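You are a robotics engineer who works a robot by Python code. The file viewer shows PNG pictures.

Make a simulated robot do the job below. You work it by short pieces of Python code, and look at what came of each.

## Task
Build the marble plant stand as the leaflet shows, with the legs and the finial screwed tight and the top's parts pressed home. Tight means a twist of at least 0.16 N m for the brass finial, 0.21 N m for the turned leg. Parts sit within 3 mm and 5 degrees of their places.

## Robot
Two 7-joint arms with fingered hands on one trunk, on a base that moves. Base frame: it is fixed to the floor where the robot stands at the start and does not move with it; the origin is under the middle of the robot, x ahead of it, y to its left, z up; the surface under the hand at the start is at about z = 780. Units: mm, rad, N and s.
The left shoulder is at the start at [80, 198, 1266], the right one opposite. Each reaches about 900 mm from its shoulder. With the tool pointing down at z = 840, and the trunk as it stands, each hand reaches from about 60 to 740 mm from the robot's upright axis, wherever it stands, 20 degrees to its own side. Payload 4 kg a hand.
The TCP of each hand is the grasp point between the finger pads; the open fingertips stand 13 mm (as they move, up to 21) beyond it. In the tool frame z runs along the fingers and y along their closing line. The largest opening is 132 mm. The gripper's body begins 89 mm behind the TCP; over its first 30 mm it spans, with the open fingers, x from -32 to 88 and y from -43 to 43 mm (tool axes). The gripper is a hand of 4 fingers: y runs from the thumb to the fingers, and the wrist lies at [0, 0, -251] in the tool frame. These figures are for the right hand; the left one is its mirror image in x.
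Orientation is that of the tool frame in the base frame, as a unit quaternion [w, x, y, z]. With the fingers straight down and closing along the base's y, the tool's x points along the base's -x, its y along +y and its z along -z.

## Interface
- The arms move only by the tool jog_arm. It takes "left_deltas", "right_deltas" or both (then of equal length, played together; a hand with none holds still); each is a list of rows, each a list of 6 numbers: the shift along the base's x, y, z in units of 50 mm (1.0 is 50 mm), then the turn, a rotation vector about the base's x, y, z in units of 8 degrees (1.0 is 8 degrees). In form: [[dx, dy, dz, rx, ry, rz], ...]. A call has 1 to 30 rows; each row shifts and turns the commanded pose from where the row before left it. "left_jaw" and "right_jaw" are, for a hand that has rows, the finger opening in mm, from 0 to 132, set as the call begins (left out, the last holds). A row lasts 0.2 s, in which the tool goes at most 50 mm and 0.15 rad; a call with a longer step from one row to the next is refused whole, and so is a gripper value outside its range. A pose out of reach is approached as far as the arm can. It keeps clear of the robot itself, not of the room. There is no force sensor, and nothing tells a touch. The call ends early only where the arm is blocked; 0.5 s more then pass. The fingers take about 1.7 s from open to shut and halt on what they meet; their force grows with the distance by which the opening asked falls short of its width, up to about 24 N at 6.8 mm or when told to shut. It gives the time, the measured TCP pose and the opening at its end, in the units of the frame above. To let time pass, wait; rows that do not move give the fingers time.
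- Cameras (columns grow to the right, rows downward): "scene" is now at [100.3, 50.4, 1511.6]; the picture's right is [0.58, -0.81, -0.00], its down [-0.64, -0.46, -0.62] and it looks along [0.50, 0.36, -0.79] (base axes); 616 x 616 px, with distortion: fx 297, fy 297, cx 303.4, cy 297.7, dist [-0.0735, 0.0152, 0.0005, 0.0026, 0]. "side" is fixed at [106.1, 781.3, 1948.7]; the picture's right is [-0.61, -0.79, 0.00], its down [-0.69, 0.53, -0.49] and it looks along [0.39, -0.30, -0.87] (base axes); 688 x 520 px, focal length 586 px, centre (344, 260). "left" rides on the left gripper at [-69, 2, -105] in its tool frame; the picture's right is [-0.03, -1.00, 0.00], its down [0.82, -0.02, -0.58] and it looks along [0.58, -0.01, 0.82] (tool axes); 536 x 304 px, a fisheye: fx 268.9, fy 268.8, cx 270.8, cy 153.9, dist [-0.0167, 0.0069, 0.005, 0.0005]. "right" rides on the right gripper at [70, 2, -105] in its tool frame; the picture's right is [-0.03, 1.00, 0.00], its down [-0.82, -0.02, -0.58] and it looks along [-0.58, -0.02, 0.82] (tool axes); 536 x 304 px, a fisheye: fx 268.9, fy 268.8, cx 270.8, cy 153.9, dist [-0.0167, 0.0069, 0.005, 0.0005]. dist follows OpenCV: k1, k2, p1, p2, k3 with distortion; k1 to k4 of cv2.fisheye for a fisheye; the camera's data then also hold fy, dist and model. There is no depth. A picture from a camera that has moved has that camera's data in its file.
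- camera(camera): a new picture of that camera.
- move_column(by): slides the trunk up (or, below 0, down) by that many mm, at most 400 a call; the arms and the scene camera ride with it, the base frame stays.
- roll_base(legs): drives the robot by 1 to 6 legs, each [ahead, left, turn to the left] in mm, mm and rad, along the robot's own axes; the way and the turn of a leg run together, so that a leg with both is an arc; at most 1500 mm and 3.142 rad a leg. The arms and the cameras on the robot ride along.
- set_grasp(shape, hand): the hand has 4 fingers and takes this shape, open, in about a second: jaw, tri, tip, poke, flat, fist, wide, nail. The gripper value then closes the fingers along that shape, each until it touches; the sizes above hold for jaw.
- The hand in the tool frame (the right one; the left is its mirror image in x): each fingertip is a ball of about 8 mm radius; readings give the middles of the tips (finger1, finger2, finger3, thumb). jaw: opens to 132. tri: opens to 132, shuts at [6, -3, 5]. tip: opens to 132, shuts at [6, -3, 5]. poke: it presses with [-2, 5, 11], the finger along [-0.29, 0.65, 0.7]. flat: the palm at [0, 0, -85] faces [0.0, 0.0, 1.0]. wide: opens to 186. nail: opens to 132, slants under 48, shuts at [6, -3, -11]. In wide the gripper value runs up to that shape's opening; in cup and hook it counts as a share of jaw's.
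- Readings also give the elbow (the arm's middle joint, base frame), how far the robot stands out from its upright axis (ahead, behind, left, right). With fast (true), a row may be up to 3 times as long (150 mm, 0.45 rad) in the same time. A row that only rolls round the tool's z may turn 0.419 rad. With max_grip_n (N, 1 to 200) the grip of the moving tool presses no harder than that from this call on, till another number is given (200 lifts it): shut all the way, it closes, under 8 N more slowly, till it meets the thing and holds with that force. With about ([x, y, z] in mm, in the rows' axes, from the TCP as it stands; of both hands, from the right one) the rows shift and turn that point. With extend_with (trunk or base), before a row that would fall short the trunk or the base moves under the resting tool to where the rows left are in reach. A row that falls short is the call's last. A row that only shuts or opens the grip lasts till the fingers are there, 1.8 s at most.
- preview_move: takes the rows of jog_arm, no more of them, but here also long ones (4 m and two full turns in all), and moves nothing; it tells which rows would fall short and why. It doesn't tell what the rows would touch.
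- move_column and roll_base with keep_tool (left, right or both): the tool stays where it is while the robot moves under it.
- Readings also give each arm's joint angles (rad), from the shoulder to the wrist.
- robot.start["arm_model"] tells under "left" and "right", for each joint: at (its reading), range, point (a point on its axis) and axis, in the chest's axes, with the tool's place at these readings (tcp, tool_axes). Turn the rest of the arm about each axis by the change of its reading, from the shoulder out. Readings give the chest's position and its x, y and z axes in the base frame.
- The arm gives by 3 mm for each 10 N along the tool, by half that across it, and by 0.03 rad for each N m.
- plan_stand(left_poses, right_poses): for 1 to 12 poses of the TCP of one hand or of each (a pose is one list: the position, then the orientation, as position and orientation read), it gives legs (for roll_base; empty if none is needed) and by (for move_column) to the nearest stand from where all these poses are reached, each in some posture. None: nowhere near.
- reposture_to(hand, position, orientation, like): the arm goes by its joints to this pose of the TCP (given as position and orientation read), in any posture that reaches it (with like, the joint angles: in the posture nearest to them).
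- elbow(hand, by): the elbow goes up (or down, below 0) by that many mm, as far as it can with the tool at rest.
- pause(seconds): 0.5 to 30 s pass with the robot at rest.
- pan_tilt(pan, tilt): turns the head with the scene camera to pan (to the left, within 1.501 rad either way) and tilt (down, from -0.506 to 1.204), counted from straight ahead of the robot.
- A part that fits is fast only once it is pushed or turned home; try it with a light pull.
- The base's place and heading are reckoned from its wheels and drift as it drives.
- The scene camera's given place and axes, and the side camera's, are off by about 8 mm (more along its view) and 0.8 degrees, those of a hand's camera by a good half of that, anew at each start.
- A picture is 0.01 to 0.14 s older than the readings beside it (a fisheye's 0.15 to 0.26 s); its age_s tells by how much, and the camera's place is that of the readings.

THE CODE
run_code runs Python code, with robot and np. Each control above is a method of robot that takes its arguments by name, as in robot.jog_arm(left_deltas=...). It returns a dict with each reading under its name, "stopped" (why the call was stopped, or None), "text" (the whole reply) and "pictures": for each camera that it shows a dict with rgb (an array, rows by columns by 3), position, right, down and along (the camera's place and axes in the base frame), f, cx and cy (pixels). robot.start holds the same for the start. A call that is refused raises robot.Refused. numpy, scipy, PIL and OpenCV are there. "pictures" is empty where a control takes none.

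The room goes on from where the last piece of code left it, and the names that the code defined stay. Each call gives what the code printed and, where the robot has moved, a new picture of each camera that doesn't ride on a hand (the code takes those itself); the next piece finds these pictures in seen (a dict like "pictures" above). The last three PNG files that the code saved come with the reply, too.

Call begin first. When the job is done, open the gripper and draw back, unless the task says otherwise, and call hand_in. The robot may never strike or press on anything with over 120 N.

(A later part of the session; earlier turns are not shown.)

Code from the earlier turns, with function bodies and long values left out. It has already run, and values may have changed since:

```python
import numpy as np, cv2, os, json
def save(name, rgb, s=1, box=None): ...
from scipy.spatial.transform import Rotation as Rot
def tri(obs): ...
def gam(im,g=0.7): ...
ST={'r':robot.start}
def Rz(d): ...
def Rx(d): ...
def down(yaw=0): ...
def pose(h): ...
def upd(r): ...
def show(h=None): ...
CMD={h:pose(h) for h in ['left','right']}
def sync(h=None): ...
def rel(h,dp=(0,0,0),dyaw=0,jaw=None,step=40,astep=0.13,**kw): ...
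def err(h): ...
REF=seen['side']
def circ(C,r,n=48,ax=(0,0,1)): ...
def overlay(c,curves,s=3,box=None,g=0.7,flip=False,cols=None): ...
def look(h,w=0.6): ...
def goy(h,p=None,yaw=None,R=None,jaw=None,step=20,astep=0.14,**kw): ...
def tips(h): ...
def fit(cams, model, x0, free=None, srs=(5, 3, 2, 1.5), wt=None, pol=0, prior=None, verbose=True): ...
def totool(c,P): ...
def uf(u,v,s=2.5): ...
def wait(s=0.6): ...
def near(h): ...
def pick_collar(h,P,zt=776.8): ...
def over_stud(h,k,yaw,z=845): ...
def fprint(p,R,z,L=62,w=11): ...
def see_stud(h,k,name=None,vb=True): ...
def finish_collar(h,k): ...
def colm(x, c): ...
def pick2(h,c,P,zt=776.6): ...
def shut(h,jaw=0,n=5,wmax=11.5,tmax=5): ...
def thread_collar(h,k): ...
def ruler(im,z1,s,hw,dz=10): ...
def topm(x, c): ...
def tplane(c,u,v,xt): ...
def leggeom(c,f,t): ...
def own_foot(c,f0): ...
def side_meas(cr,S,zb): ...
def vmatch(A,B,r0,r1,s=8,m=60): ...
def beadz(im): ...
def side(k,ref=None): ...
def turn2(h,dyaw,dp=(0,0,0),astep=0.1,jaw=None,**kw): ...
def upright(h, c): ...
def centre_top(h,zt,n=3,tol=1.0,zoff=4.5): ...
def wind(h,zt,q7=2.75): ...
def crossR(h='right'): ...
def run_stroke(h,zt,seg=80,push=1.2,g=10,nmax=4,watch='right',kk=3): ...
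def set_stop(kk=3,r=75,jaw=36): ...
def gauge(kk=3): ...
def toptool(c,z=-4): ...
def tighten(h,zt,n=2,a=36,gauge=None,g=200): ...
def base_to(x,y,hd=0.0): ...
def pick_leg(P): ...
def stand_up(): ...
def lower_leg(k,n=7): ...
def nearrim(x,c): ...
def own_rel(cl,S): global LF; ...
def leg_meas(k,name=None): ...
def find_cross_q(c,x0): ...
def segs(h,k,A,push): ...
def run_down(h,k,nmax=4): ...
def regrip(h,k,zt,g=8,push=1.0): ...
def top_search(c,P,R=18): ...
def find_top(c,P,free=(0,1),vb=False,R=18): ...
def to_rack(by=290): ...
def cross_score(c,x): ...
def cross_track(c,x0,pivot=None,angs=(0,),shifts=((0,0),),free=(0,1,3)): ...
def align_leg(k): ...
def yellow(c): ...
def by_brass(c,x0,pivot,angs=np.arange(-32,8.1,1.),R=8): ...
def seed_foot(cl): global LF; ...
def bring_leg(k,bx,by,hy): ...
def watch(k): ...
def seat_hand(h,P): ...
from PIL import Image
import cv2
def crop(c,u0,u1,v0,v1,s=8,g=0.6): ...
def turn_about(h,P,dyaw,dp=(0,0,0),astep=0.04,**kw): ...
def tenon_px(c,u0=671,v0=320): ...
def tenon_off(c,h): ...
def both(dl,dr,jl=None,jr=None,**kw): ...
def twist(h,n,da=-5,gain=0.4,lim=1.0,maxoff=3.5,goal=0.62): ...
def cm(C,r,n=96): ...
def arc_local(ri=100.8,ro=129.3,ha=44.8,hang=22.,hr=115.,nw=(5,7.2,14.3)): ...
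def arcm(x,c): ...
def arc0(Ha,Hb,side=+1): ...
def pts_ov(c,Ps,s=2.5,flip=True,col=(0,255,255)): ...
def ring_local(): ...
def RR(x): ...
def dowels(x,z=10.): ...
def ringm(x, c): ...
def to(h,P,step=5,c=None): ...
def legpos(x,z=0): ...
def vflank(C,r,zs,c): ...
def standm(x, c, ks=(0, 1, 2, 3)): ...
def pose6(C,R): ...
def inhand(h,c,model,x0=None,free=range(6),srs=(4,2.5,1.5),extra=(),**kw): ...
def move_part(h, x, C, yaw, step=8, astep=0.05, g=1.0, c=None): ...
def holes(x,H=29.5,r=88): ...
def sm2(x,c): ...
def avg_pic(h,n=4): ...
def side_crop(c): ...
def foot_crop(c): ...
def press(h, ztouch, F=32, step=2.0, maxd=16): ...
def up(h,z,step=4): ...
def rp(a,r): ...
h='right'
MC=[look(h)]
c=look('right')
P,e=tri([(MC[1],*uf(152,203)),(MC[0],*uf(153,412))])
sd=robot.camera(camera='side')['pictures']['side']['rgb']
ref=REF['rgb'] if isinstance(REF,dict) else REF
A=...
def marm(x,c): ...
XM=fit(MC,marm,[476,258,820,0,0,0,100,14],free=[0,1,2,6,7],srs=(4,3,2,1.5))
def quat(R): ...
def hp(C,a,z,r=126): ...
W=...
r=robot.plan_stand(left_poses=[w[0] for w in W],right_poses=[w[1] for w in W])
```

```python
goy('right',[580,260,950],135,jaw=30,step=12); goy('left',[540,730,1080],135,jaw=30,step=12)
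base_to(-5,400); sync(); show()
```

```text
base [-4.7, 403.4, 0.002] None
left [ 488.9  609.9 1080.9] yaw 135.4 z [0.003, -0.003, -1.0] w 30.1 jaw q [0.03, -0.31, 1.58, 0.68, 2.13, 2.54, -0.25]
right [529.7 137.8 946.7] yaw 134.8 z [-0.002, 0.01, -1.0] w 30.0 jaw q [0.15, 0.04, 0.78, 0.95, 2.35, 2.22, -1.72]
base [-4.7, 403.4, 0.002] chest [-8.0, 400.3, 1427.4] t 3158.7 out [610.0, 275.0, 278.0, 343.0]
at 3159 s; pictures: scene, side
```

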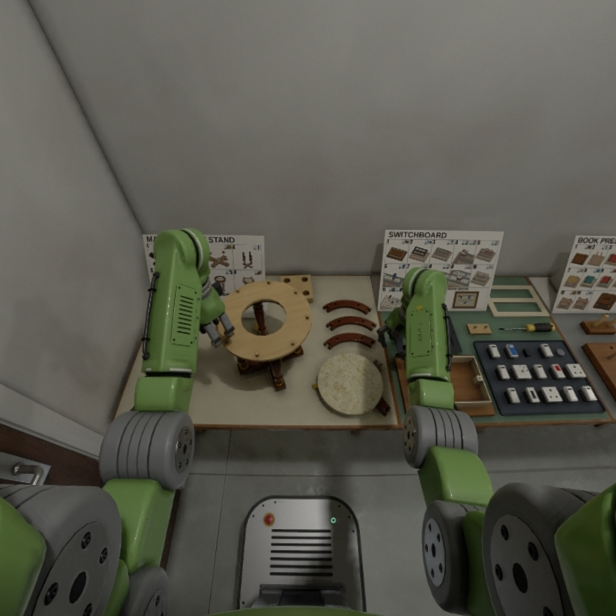

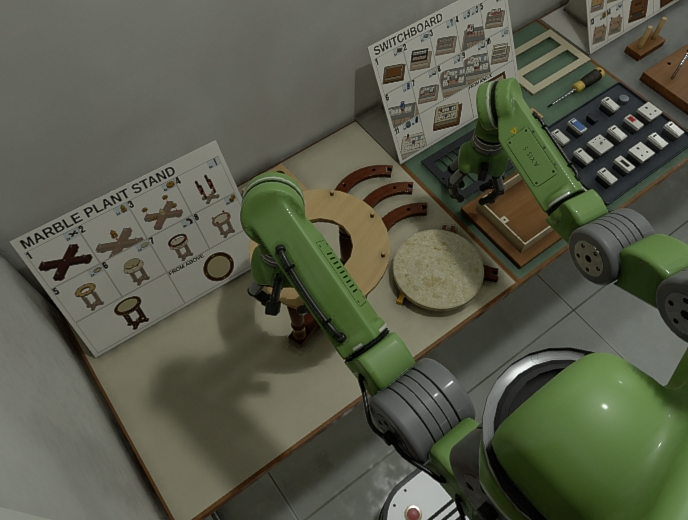

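```python
def ev(a): return np.array([np.cos(np.radians(a)),np.sin(np.radians(a)),0])
def pair_move(dC=(0,0,0),da=0.,sq=0.,step=5.,dl=(0,0,0),dr=(0,0,0),ease=True,**kw):
    dC=np.array(dC,float); pl,pr=CMD['left'][0],CMD['right'][0]; m=(pl+pr)/2; ax=pl-pr; ax[2]=0; ax/=np.linalg.norm(ax)
    L=max(np.linalg.norm(dC)+abs(np.radians(da))*126,abs(sq)/2,np.linalg.norm(dl),np.linalg.norm(dr)); n=max(1,int(np.ceil(L/step)))
    w=np.ones(n)
    if ease and n>=3: w=np.r_[0.35,0.7,np.ones(n-2),0.7,0.35]
    s=np.r_[0,np.cumsum(w)]/w.sum(); rows={}
    for h,p,sg,dd in (('left',pl,1,dl),('right',pr,-1,dr)):
        P=[m+t*dC+Rz(t*da)@(p-m-sg*ax*sq/2*t)+t*np.array(dd,float) for t in s]
        rows[h]=[[*map(float,(P[i+1]-P[i])/50),0.,0.,float((s[i+1]-s[i])*da/8)] for i in range(len(w))]
    for i in range(0,len(w),30): both(rows['left'][i:i+30],rows['right'][i:i+30],**kw)
CR=np.array([558.8,503,0])
goy('left',CR+130*ev(110.3)+[0,0,1074],110.3,step=10)
goy('right',[560,250,1074],120,step=12); goy('right',CR-130*ev(110.3)+[0,0,1074],110.3,step=10); wait(0.3); show()
cl=look('left'); cr=look('right',0)
XRL=fit([cl],ringm,[*CR[:2],1041,20.3,0,0],free=[0,1,2,3],srs=(9,6,4,2.5,1.5)); XRR=fit([cr],ringm,[*CR[:2],1041,20.3,0,0],free=[0,1,2,3],srs=(9,6,4,2.5,1.5))
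save('a.png',pts_ov(cl,[ringm(XRL,cl)[0]])); save('b.png',pts_ov(cr,[ringm(XRR,cr)[0]]))
```

```text
left [ 514.4  629.9 1073.2] yaw 110.4 z [-0.004, -0.002, -1.0] w 30.1 jaw q [0.06, -0.18, 1.52, 0.57, 2.19, 2.46, -0.66]
right [ 605.5  383.7 1075.6] yaw 110.5 z [-0.004, -0.002, -1.0] w 30.0 jaw q [-0.32, 0.57, 0.62, 0.73, 2.16, 2.49, -1.02]
base [-4.6, 403.8, 0.002] chest [-4.2, 403.7, 1427.2] t 3169.0 out [683.0, 275.0, 316.0, 283.0]
fit [ 558.6   502.69 1042.12   20.22    0.      0.  ] n 106 med px 0.12
fit [ 559.23  502.98 1040.9    20.36    0.      0.  ] n 133 med px 0.16
at 3170 s; pictures: scene, side, a.png, b.png
```

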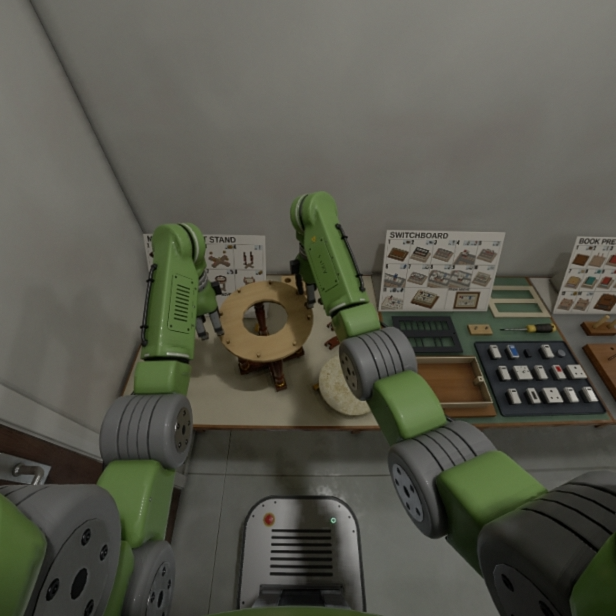

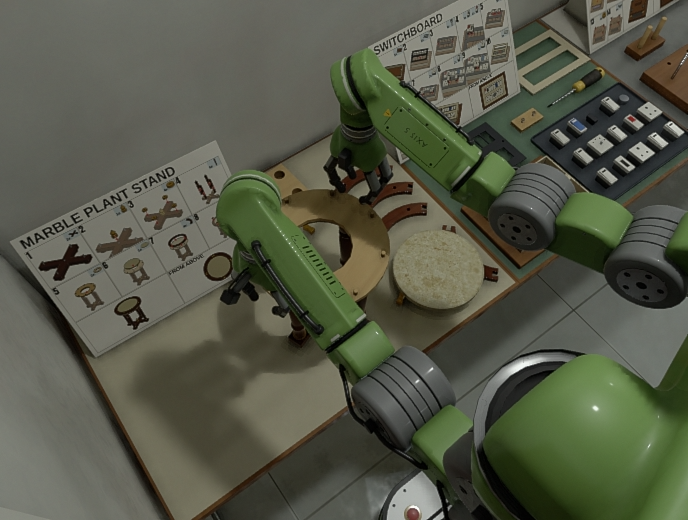

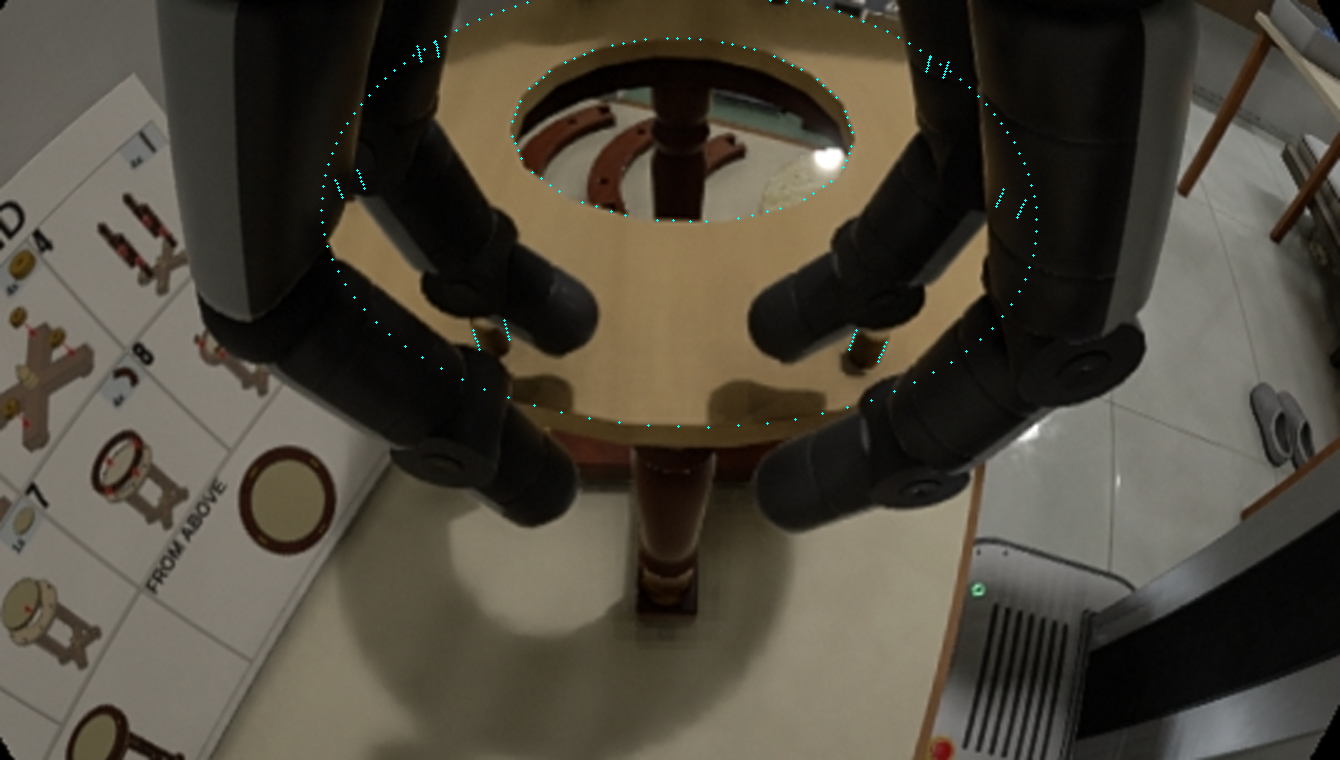

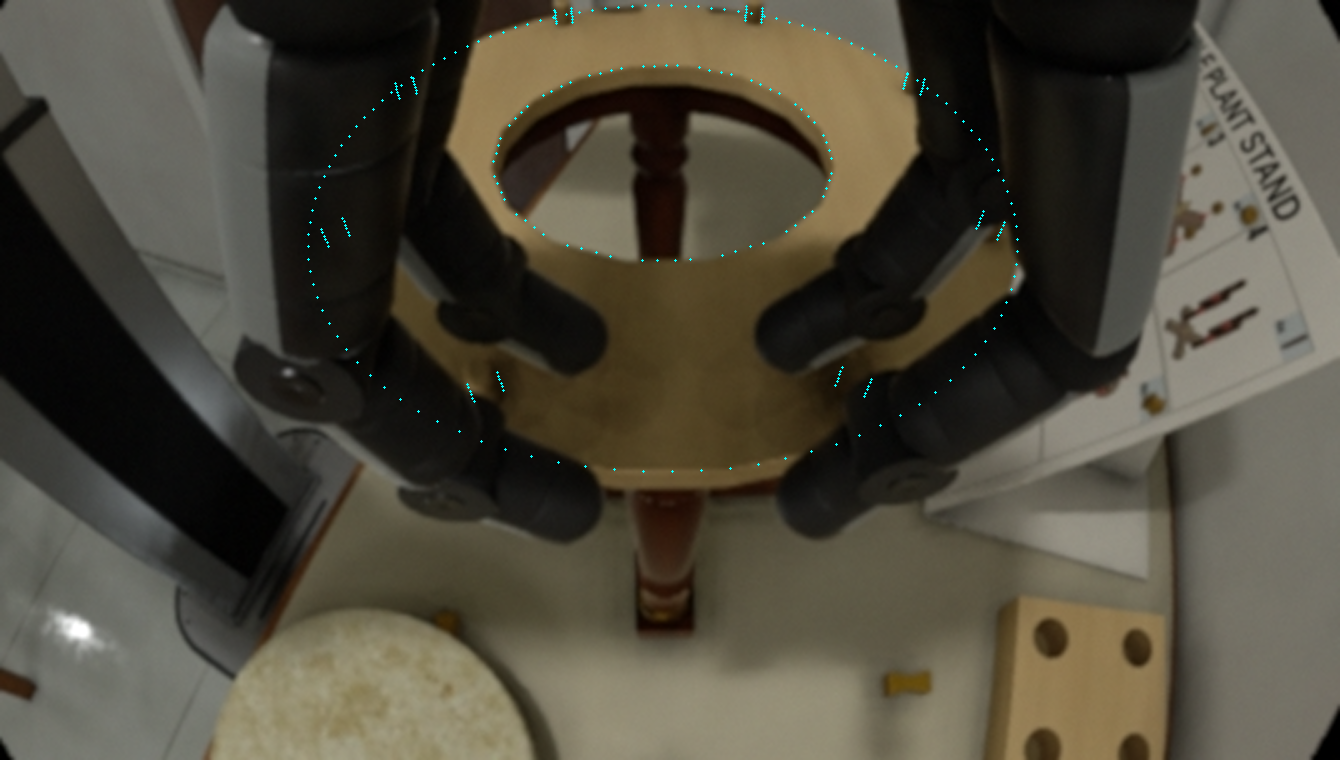

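```python
sync()
def pstat():
    pl,pr=pose('left')[0],pose('right')[0]; ax=pl-pr; d=np.linalg.norm(ax[:2]); a=np.degrees(np.arctan2(ax[1],ax[0])); u=ev(a); el,er=err('left'),err('right')
    print('mid',np.round((pl+pr)/2,1),'span %.1f ang %.1f dz %.1f'%(d,a,pl[2]-pr[2]),'give L %.1f R %.1f'%(el[:3]@u,-er[:3]@u),'z err %.1f %.1f'%(el[2],er[2]),'chest z',ST['r']['chest position'][2])
    return el[:3]@u-er[:3]@u
pstat()
m=(CMD['left'][0]+CMD['right'][0])/2; tot=np.array([474,238,1074])-m; ax=CMD['left'][0]-CMD['right'][0]; a0=np.degrees(np.arctan2(ax[1],ax[0]))
for i in range(4): pair_move(tot/4,(135-a0)/4,step=8); pstat()
show()
for i in range(2): pair_move([0,0,-90],step=8); pstat()
cl=look('left'); cr=look('right',0); show()
XML=fit([cl],marm,XM,free=[0,1,2],srs=(6,4,2.5,1.5)); XMR=fit([cr],marm,XM,free=[0,1,2],srs=(6,4,2.5,1.5))
save('a.png',pts_ov(cl,[marm(XML,cl)[0]])); save('b.png',pts_ov(cr,[marm(XMR,cr)[0]]))
```

```text
mid [ 560.   506.8 1074.4] span 262.5 ang 110.3 dz -2.5 give L 0.0 R 0.0 z err 0.0 0.0 chest z 1427.2
mid [ 536.2  438.6 1074.1] span 261.6 ang 116.3 dz -1.6 give L -0.3 R -0.6 z err 0.3 -0.6 chest z 1423.8
mid [ 515.6  371.7 1075.1] span 261.2 ang 122.2 dz -1.0 give L -0.5 R -0.8 z err 1.7 0.2 chest z 1423.8
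mid [ 494.2  304.1 1075. ] span 259.3 ang 129.0 dz -1.6 give L -1.7 R -1.6 z err 1.4 0.5 chest z 1424.5
mid [ 473.2  236.2 1075.1] span 258.9 ang 135.3 dz -2.4 give L -2.6 R -1.1 z err 1.2 1.1 chest z 1432.6
left [ 381.3  327.3 1073.9] yaw 135.0 z [-0.004, -0.0, -1.0] w 30.1 jaw q [-0.73, -0.28, 1.4, 0.89, 2.01, 2.69, 0.38]
right [ 565.2  145.1 1076.3] yaw 135.1 z [0.002, -0.005, -1.0] w 30.0 jaw q [0.12, 0.16, 1.1, 0.69, 2.12, 2.54, -1.92]
base [-4.6, 403.8, 0.002] chest [-3.8, 402.8, 1432.6] t 3182.6 out [646.0, 275.0, 310.0, 336.0]
mid [474.2 238.8 984.9] span 258.5 ang 135.0 dz 0.0 give L -1.6 R -2.4 z err 2.2 -0.3 chest z 1432.6
mid [472.3 235.7 894.6] span 259.7 ang 135.2 dz 0.5 give L -1.8 R -1.0 z err 2.1 -0.9 chest z 1432.6
left [380.1 327.  894.8] yaw 135.0 z [-0.006, -0.004, -1.0] w 30.1 jaw q [-0.72, -0.14, 0.78, 1.03, 2.46, 2.05, 0.82]
right [564.5 144.3 894.2] yaw 135.1 z [0.002, -0.005, -1.0] w 30.0 jaw q [0.12, 0.25, 0.56, 0.78, 2.52, 1.92, -1.53]
base [-4.6, 403.8, 0.002] chest [-3.7, 402.6, 1432.6] t 3190.3 out [645.0, 275.0, 296.0, 335.0]
fit [475.7  253.72 819.29   0.     0.     0.   100.65  12.44] n 62 med px 0.12
fit [473.22 256.21 817.77   0.     0.     0.   100.65  12.44] n 89 med px 0.25
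at 3190 s; pictures: scene, side, a.png, b.png
```

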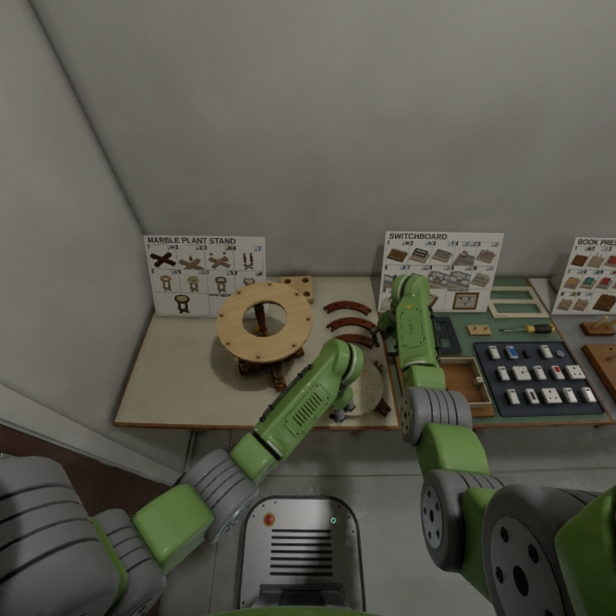

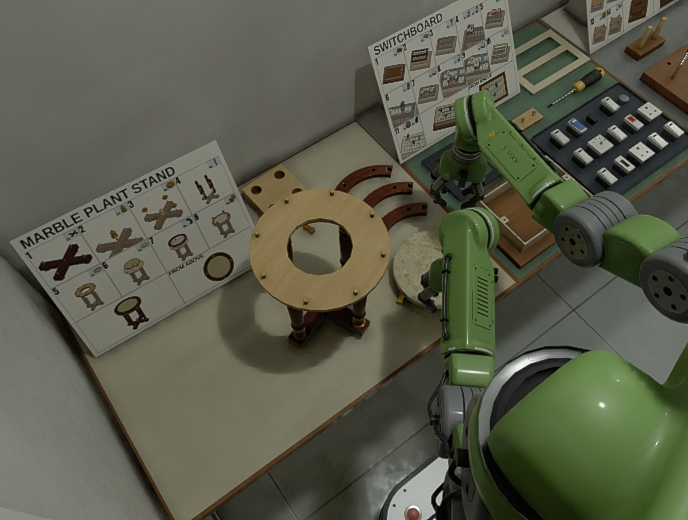

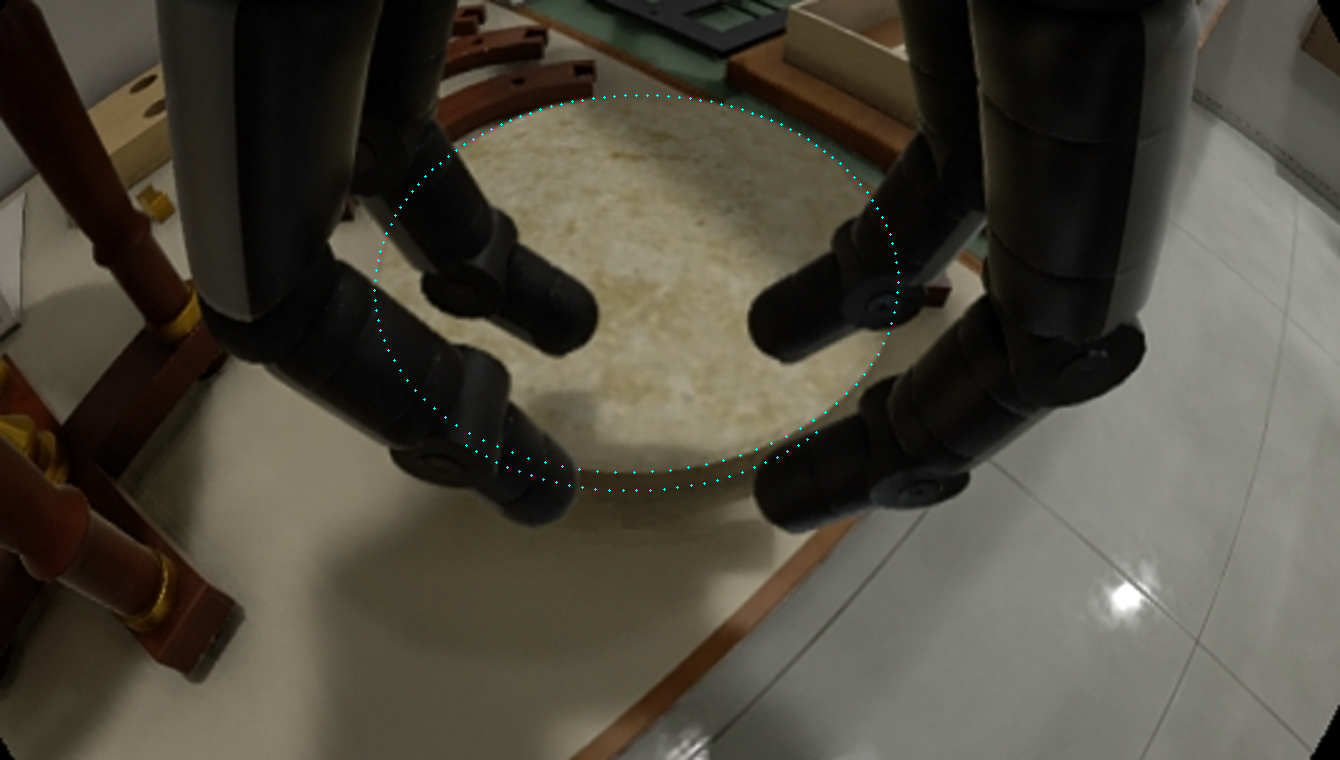

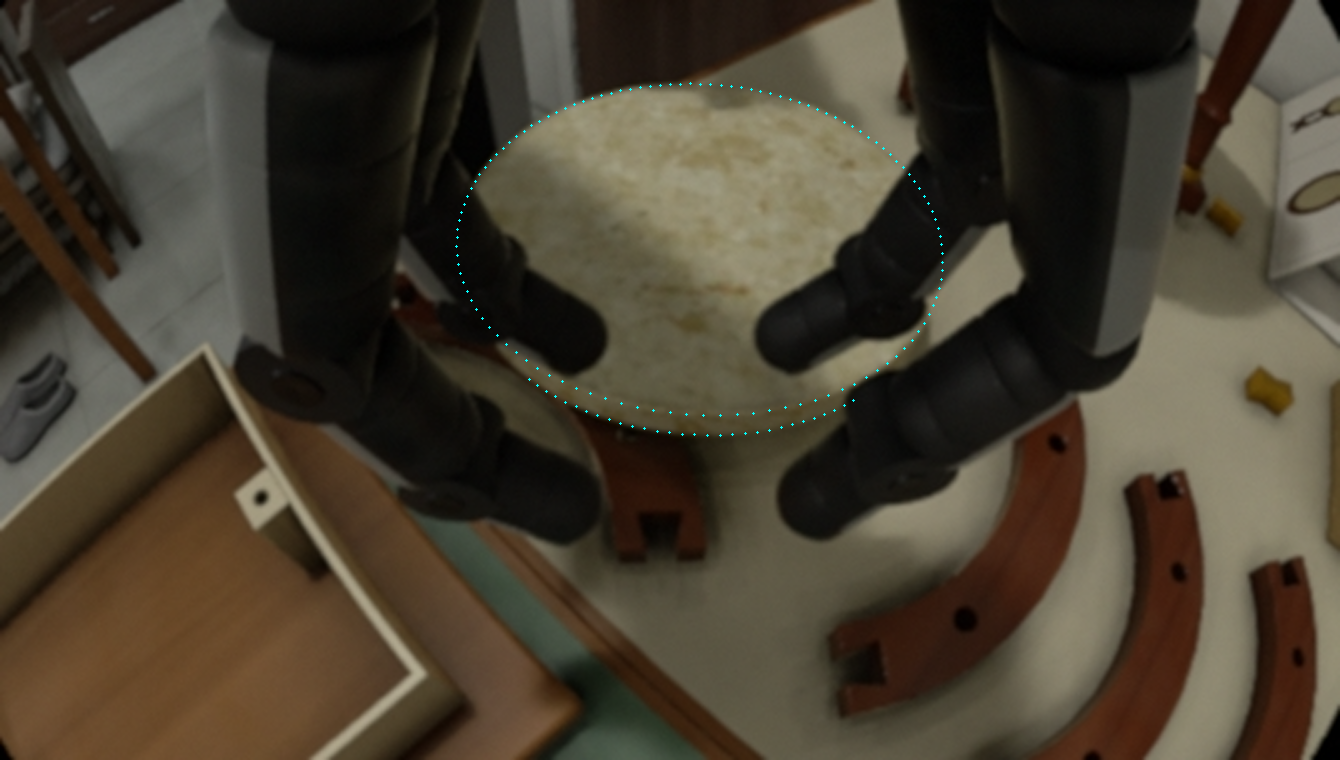

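```python
XM=fit([cl,cr],marm,XM,free=[0,1,2,6,7],srs=(4,2.5,1.5))
def place_pair(C,a,z,r,step=5):
    cl=look('left'); cr=look('right',0)
    dl=np.array([*C[:2],z])+r*ev(a)-cl['kp']; dr=np.array([*C[:2],z])-r*ev(a)-cr['kp']; pair_move(dl=dl,dr=dr,step=step)
place_pair(XM,135,842,131,step=7)
cl=look('left'); cr=look('right',0); XM=fit([cl,cr],marm,XM,free=[0,1,2,6,7],srs=(4,2.5,1.5))
place_pair(XM,135,XM[2]-1.5,130,step=4)
cl=look('left'); cr=look('right',0); x=fit([cl,cr],marm,XM,free=[0,1,2],srs=(4,2.5,1.5)); pstat()
for c in (cl,cr): print(totool(c,XM[:3]))
save('a.png',pts_ov(cl,[marm(XM,cl)[0]])); save('b.png',pts_ov(cr,[marm(XM,cr)[0]]))
```

```text
fit [474.79 254.09 820.05   0.     0.     0.   100.    11.15] n 147 med px 0.18
fit [474.45 254.51 821.13   0.     0.     0.    99.57  11.25] n 66 med px 0.11
fit [475.29 255.66 821.11   0.     0.     0.    99.57  11.25] n 39 med px 0.27
mid [474.9 254.5 819.2] span 256.3 ang 135.4 dz -0.1 give L -3.0 R -3.2 z err 2.5 1.0 chest z 1432.6
[128.47  -0.03  -1.97]
[-128.79    1.1    -2.05]
at 3197 s; pictures: scene, side, a.png, b.png
```

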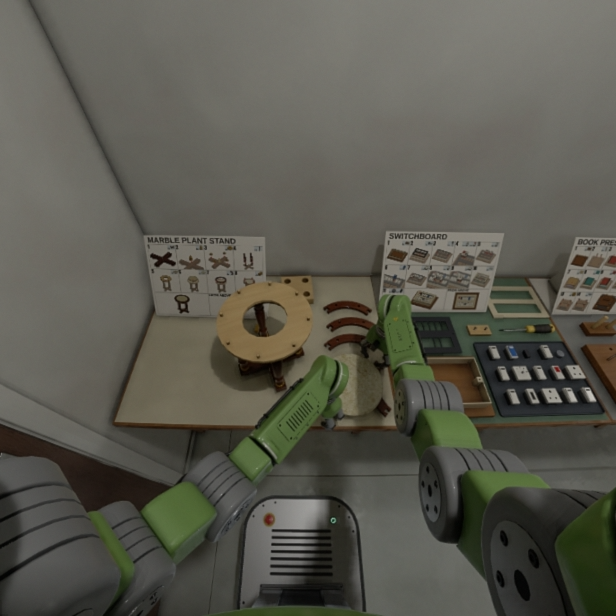

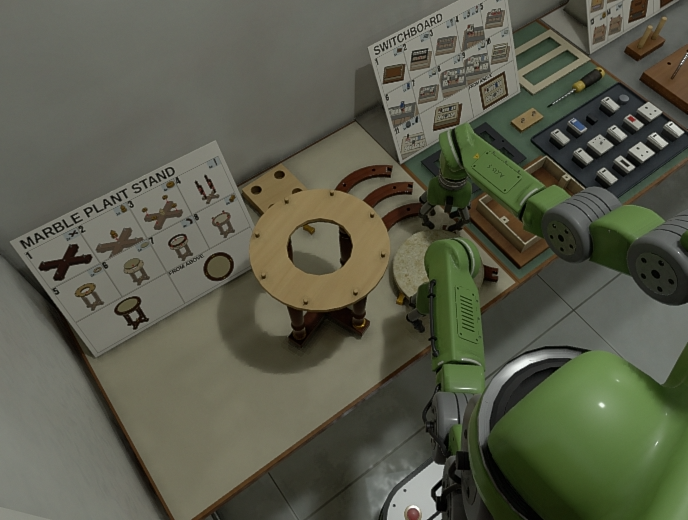

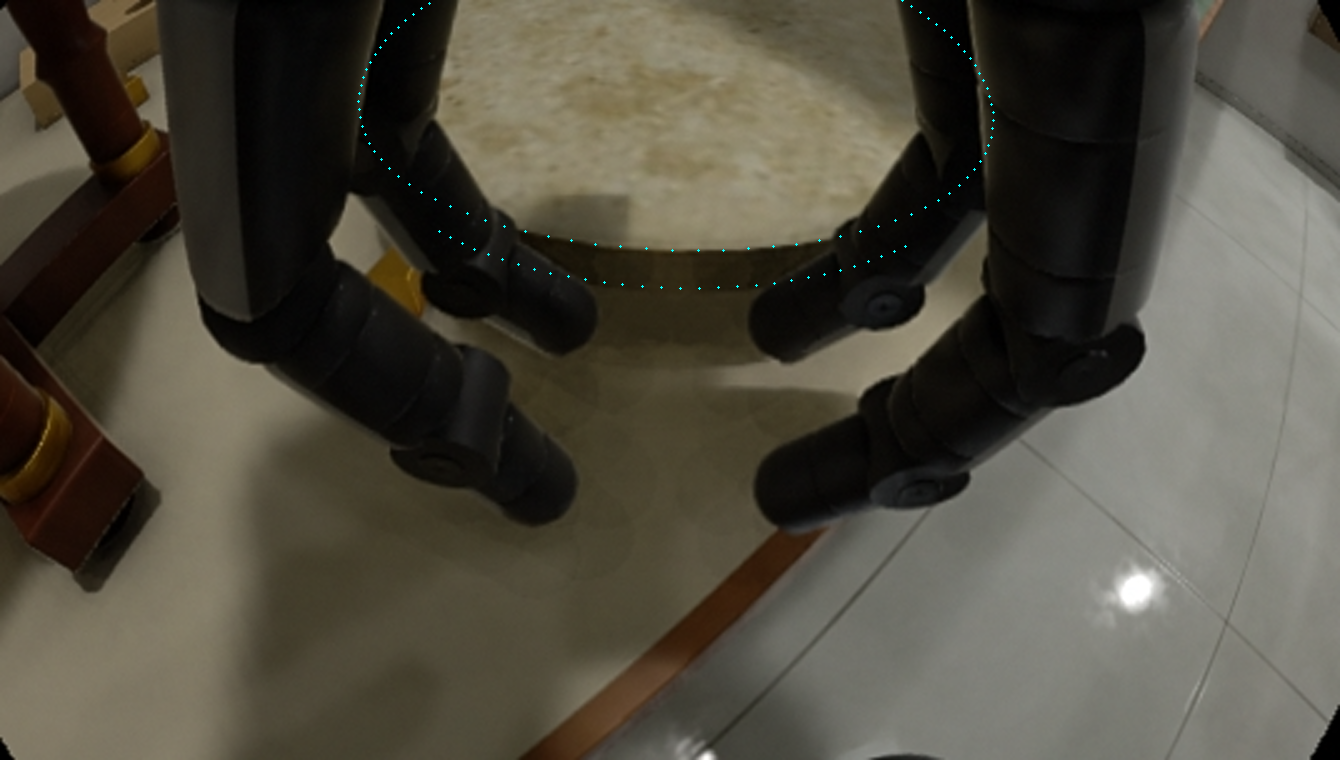

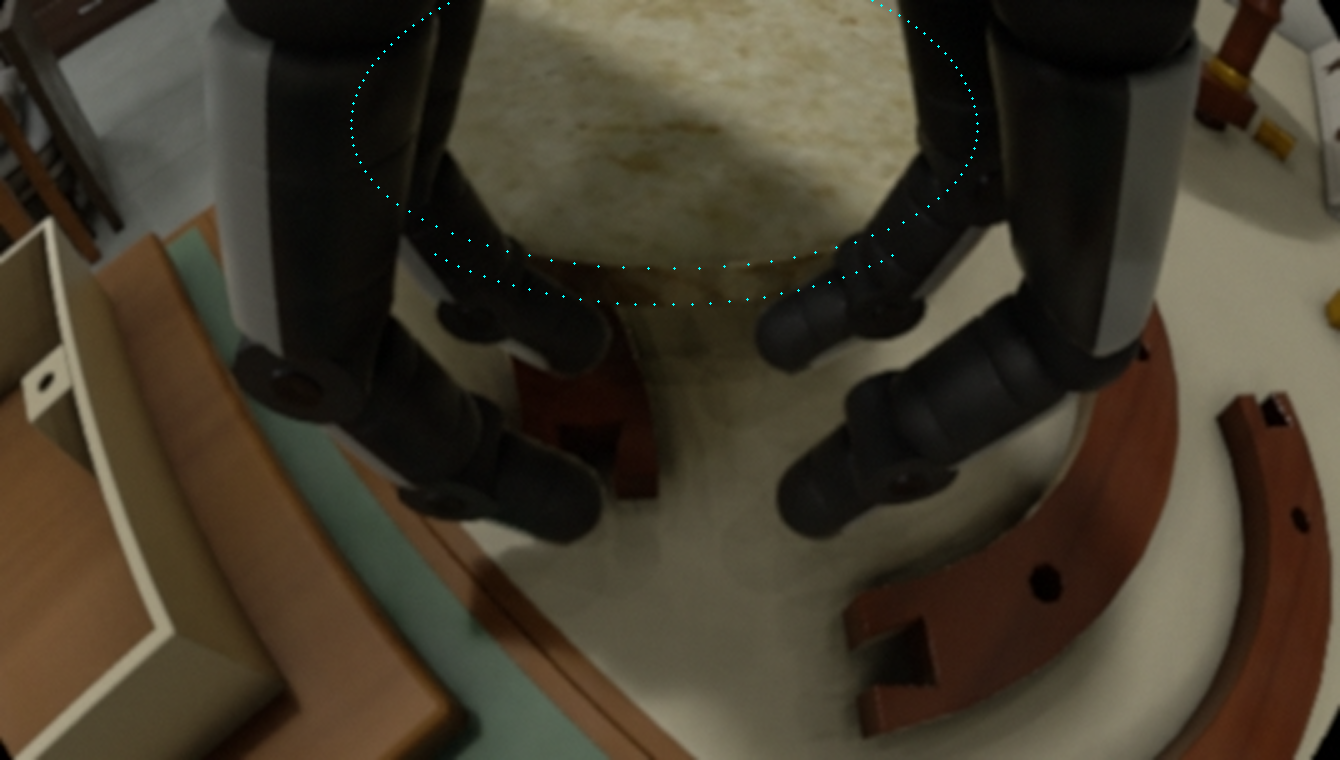

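```python
def touch(h,z0,zmin,step=1.0,thr=1.6):
    rel(h,[0,0,z0-pose(h)[0][2]],step=3); wait(0.3); e0=err(h)[2]; log=[]
    while CMD[h][0][2]+e0>zmin:
        rel(h,[0,0,-step],step=step); wait(0.2); z=pose(h)[0][2]; log.append((round(float(z),1),round(float(err(h)[2]-e0),1)))
        if err(h)[2]-e0>thr and len(log)>2 and abs(log[-1][0]-log[-2][0])<0.4 and abs(log[-2][0]-log[-3][0])<0.4: break
    print(h,log); return log[-1][0]
pair_move([0,0,24],step=5); ZTM={}
for h,sg in (('left',1),('right',-1)):
    rel(h,-sg*85*ev(135),step=8); ZTM[h]=touch(h,838.5,826); rel(h,[0,0,12],step=4); rel(h,sg*85*ev(135),step=8)
print(ZTM); pstat()
```

```text
left [(837.7, 0.5), (837.7, 1.5), (835.8, 0.6), (835.8, 1.6), (835.6, 2.4)]
right [(837.4, -1.6), (836.9, -1.1), (835.4, -1.6), (835.6, -0.4), (835.8, 0.8), (835.4, 1.4), (835.5, 2.5)]
{'left': 835.6, 'right': 835.5}
mid [474.7 254.  844.2] span 258.9 ang 135.2 dz 1.6 give L -1.9 R -1.7 z err 1.2 0.2 chest z 1432.4
at 3226 s; pictures: scene, side
```

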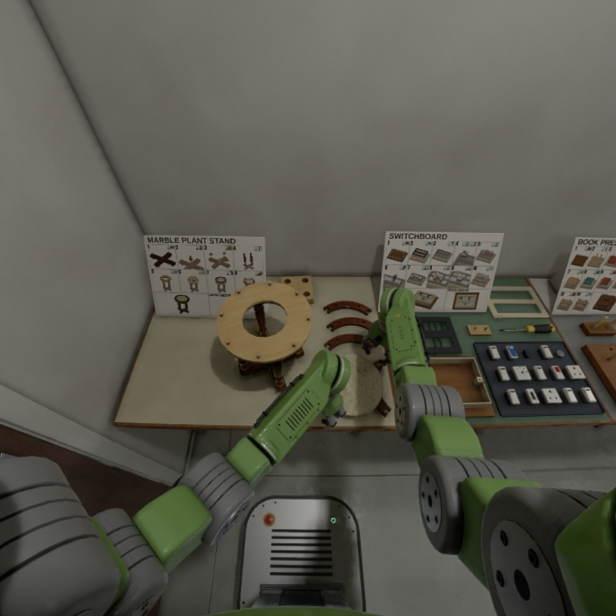

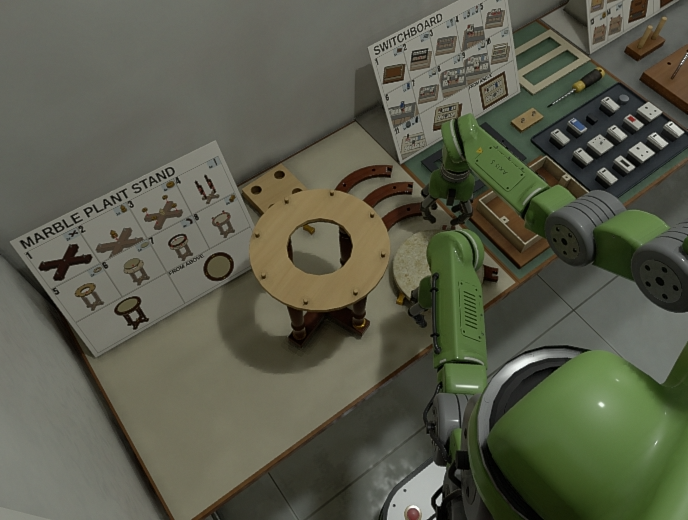

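```python
XM[2]=820.9
cl=look('left'); cr=look('right',0); XM=fit([cl,cr],marm,XM,free=[0,1,6,7],srs=(4,2.5,1.5))
place_pair(XM,135,820.7,128,step=4); place_pair(XM,135,820.7,127,step=2); wait(0.3); sync(); pstat()
for i in range(9):
    pair_move(sq=3,step=0.75); wait(0.3); g=pstat()
    if g>8.3: break
cl=look('left'); cr=look('right',0); print(np.round(tips('left'),1).tolist(),np.round(tips('right'),1).tolist())
save('a.png',pts_ov(cl,[marm(XM,cl)[0]])); save('b.png',pts_ov(cr,[marm(XM,cr)[0]])); show()
```

```text
fit [474.34 254.91 820.9    0.     0.     0.    99.31  13.08] n 79 med px 0.12
mid [474.1 254.8 821.4] span 254.1 ang 135.1 dz -1.2 give L 0.0 R 0.0 z err 0.0 0.0 chest z 1432.4
mid [473.7 255.2 821.4] span 251.1 ang 135.0 dz -1.7 give L 0.6 R -0.6 z err -0.2 0.3 chest z 1432.4
mid [473.4 255.2 820. ] span 250.5 ang 134.9 dz -0.5 give L 1.9 R 0.4 z err -1.0 -1.7 chest z 1432.4
mid [473.6 254.4 820.9] span 249.0 ang 134.6 dz 0.2 give L 2.0 R 1.9 z err 0.2 -1.2 chest z 1432.4
mid [473.  254.2 821.5] span 244.2 ang 134.8 dz -1.0 give L 1.4 R 0.6 z err 0.2 0.0 chest z 1432.4
mid [473.6 254.4 820.6] span 243.5 ang 134.6 dz -1.1 give L 2.3 R 2.1 z err -0.7 -0.8 chest z 1432.4
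mid [473.5 255.1 821.3] span 241.7 ang 135.0 dz -2.8 give L 3.4 R 2.1 z err -0.9 0.7 chest z 1432.4
mid [474.2 255.2 821.8] span 241.1 ang 134.8 dz -1.7 give L 4.2 R 3.8 z err 0.2 0.7 chest z 1432.4
mid [474.2 255.8 821.7] span 242.0 ang 135.3 dz -2.0 give L 6.6 R 5.3 z err -0.1 0.7 chest z 1432.4
[[-17.8, 21.9, 4.9], [17.8, 23.3, 5.2], [18.5, -23.8, 4.4], [-18.9, -23.0, 4.4]] [[17.3, 22.8, 4.8], [-18.0, 23.0, 5.4], [-18.2, -23.5, 5.1], [19.2, -22.4, 4.6]]
left [388.2 340.8 820.9] yaw 135.2 z [-0.008, 0.001, -1.0] w 30.6 jaw q [-0.7, -0.05, 0.61, 0.9, 2.6, 1.76, 0.94]
right [560.3 170.8 822.8] yaw 135.1 z [0.008, -0.012, -1.0] w 30.0 jaw q [0.07, 0.34, 0.35, 0.7, 2.64, 1.64, -1.35]
base [-4.6, 403.8, 0.002] chest [-3.7, 403.2, 1432.4] t 3242.1 out [639.0, 275.0, 292.0, 310.0]
at 3242 s; pictures: scene, side, a.png, b.png
```

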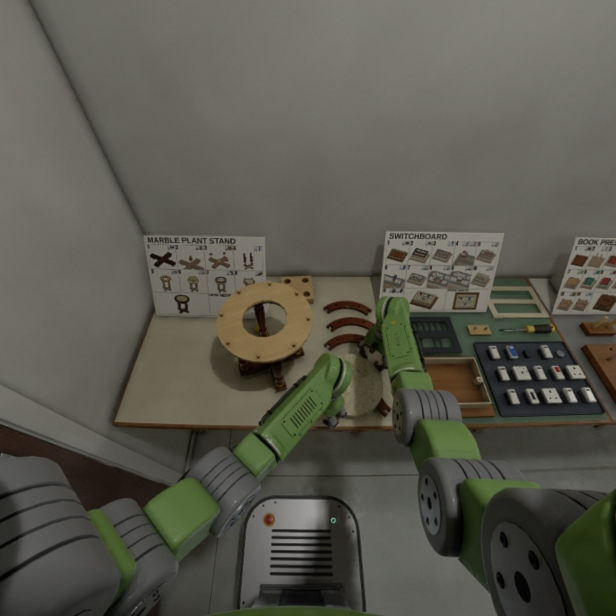

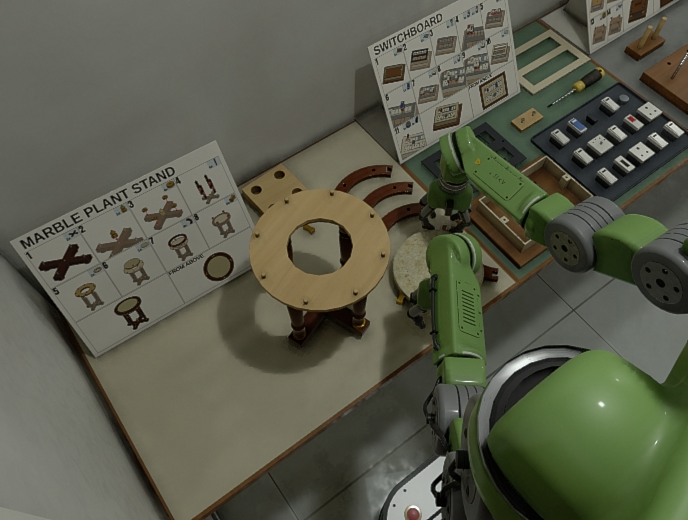

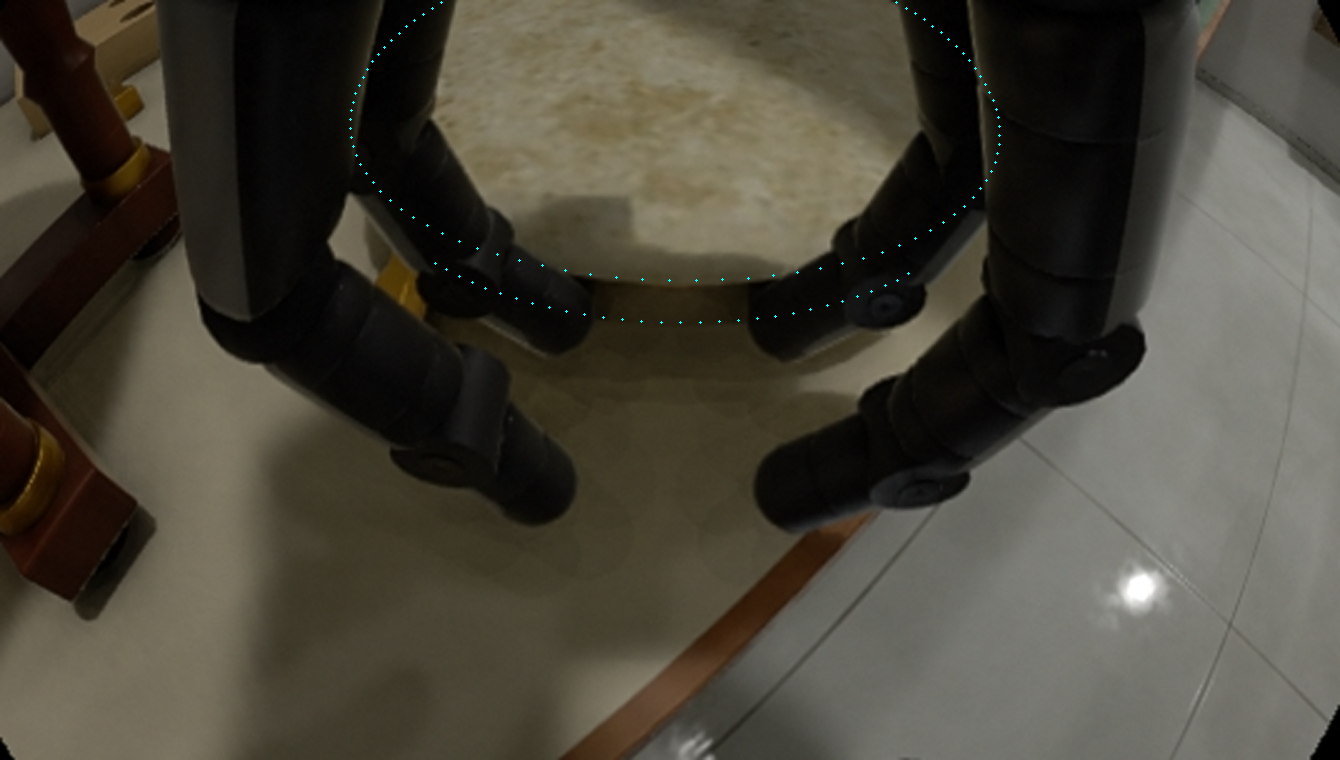

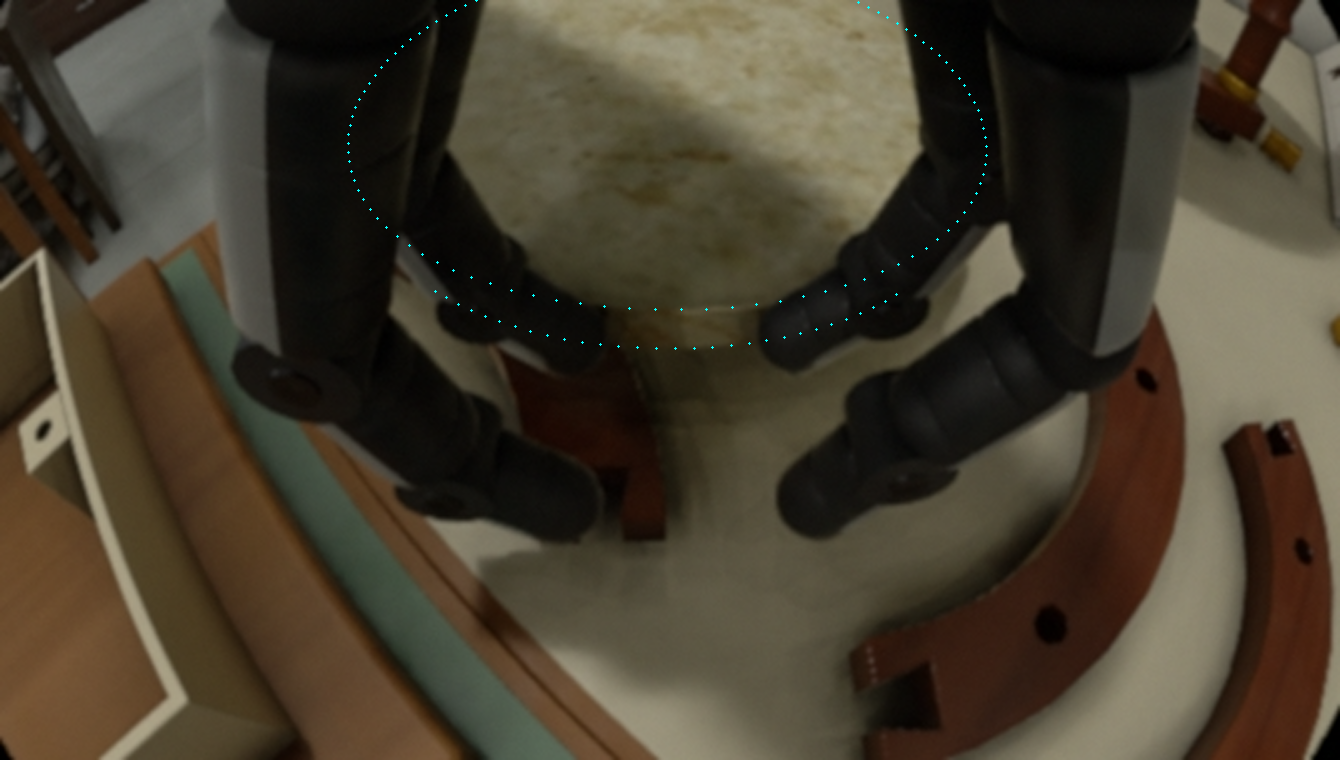

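```python
pair_move(sq=-14,step=1.5); wait(0.3); pstat()
for k in range(3):
    zl,zr=pose('left')[0][2],pose('right')[0][2]
    if abs(zl-819.6)<0.7 and abs(zr-819.2)<0.7: break
    pair_move(dl=[0,0,819.6-zl],dr=[0,0,819.2-zr],step=1.5); wait(0.3); pstat()
for i in range(4):
    pair_move(sq=3.5,step=0.75); wait(0.3); g=pstat()
show()
```

```text
mid [474.4 254.7 822.1] span 246.2 ang 135.6 dz 1.2 give L 0.7 R 1.3 z err 1.9 -0.5 chest z 1432.4
mid [473.4 255.5 819.4] span 246.9 ang 135.3 dz -2.5 give L 2.4 R 0.4 z err 0.4 0.9 chest z 1432.4
mid [473.8 255.6 818.6] span 248.2 ang 135.4 dz -0.3 give L 2.8 R 1.3 z err -0.8 0.4 chest z 1432.4
mid [474.  254.8 819.4] span 246.8 ang 135.7 dz 1.5 give L 1.3 R 1.3 z err -0.3 -0.2 chest z 1432.4
mid [474.8 253.7 820.3] span 243.6 ang 135.1 dz 1.4 give L 0.2 R 2.7 z err 0.6 0.8 chest z 1432.4
mid [473.6 253.8 819.9] span 242.2 ang 134.8 dz 0.4 give L 2.1 R 2.9 z err -0.3 0.9 chest z 1432.4
mid [473.8 254.5 819.9] span 240.6 ang 135.3 dz 0.8 give L 3.5 R 3.5 z err -0.1 0.7 chest z 1432.4
mid [473.8 254.8 819.2] span 240.1 ang 135.1 dz -0.7 give L 5.2 R 4.8 z err -1.5 0.8 chest z 1432.4
left [388.8 339.6 818.9] yaw 135.2 z [-0.005, 0.004, -1.0] w 31.1 jaw q [-0.7, -0.05, 0.61, 0.9, 2.6, 1.76, 0.94]
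right [558.9 170.1 819.6] yaw 135.2 z [0.006, -0.011, -1.0] w 30.9 jaw q [0.07, 0.35, 0.33, 0.69, 2.64, 1.63, -1.34]
base [-4.6, 403.8, 0.002] chest [-3.6, 403.1, 1432.4] t 3255.8 out [639.0, 275.0, 292.0, 310.0]
at 3256 s; pictures: scene, side
```

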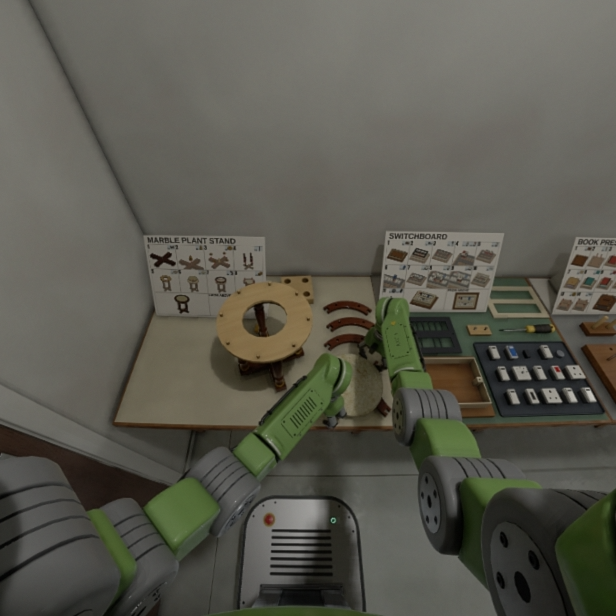

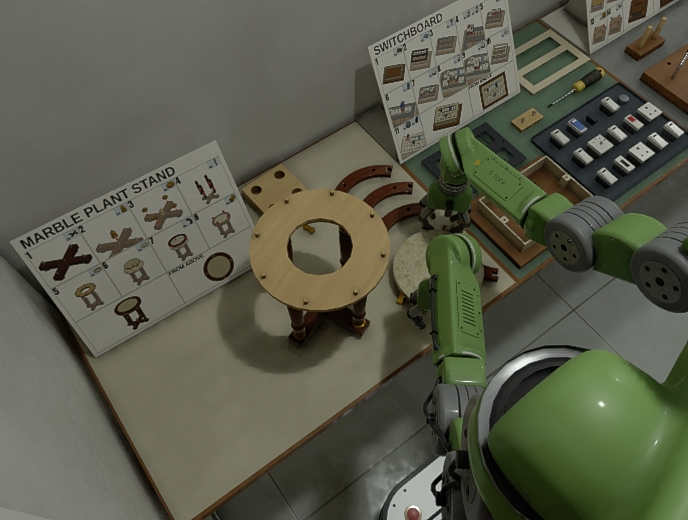

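```python
pair_move(sq=2.5,step=0.75); wait(0.3); pstat()
def rimrow(c,u0):
    im=c['rgb'][::-1,::-1].astype(float).sum(2); out=[]
    for u in (u0-14,u0,u0+14):
        p=im[95:135,u-5:u+6].mean(1); g=np.abs(np.gradient(cv2.GaussianBlur(p[:,None],(1,5),1)[:,0])); k=int(np.argmax(g[2:-2]))+2
        out.append(95+k+0.5*(g[k-1]-g[k+1])/(g[k-1]-2*g[k]+g[k+1]))
    return np.round(out,1)
def mcheck():
    cl=look('left'); cr=look('right',0); g=pstat(); print('    rim rows',rimrow(cl,268),rimrow(cr,273)); return cl,cr,g
cl0,cr0,g=mcheck()
pair_move([0,0,6],step=1.5); mcheck(); pair_move([0,0,6],step=1.5); mcheck(); wait(5); cl,cr,g=mcheck()
def mc(c): return cv2.resize(gam(np.ascontiguousarray(c['rgb'][::-1,::-1][0:170,160:380]),0.7),None,fx=3,fy=3,interpolation=cv2.INTER_CUBIC)
Image.fromarray(np.vstack([np.hstack([mc(cl0),mc(cl)]),np.hstack([mc(cr0),mc(cr)])])).save('a.png')
```

```text
mid [474.8 254.9 819. ] span 241.1 ang 135.4 dz 0.4 give L 6.3 R 7.1 z err -1.2 -0.0 chest z 1432.4
mid [474.6 254.8 818.8] span 241.0 ang 135.4 dz 0.4 give L 6.3 R 7.0 z err -1.4 -0.2 chest z 1432.4
    rim rows [111.1  97.7  99. ] [104.9 121.  120.7]
mid [472.8 255.6 821.6] span 241.1 ang 135.6 dz -2.7 give L 8.2 R 5.3 z err -6.2 -1.9 chest z 1433.3
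    rim rows [113.7 115.3 100.8] [129.2 125.2 124.4]
mid [474.4 255.4 832.2] span 239.4 ang 135.2 dz -1.2 give L 6.1 R 5.6 z err -0.8 2.0 chest z 1433.9
    rim rows [113.9 114.9 115.3] [122.8  99.2 131.2]
mid [474.6 255.1 833.2] span 237.1 ang 135.4 dz -1.7 give L 4.6 R 4.8 z err -0.1 3.2 chest z 1433.9
    rim rows [114.6 116.8 117.2] [ 96.9 111.7 120.2]
at 3268 s; pictures: scene, side, a.png
```

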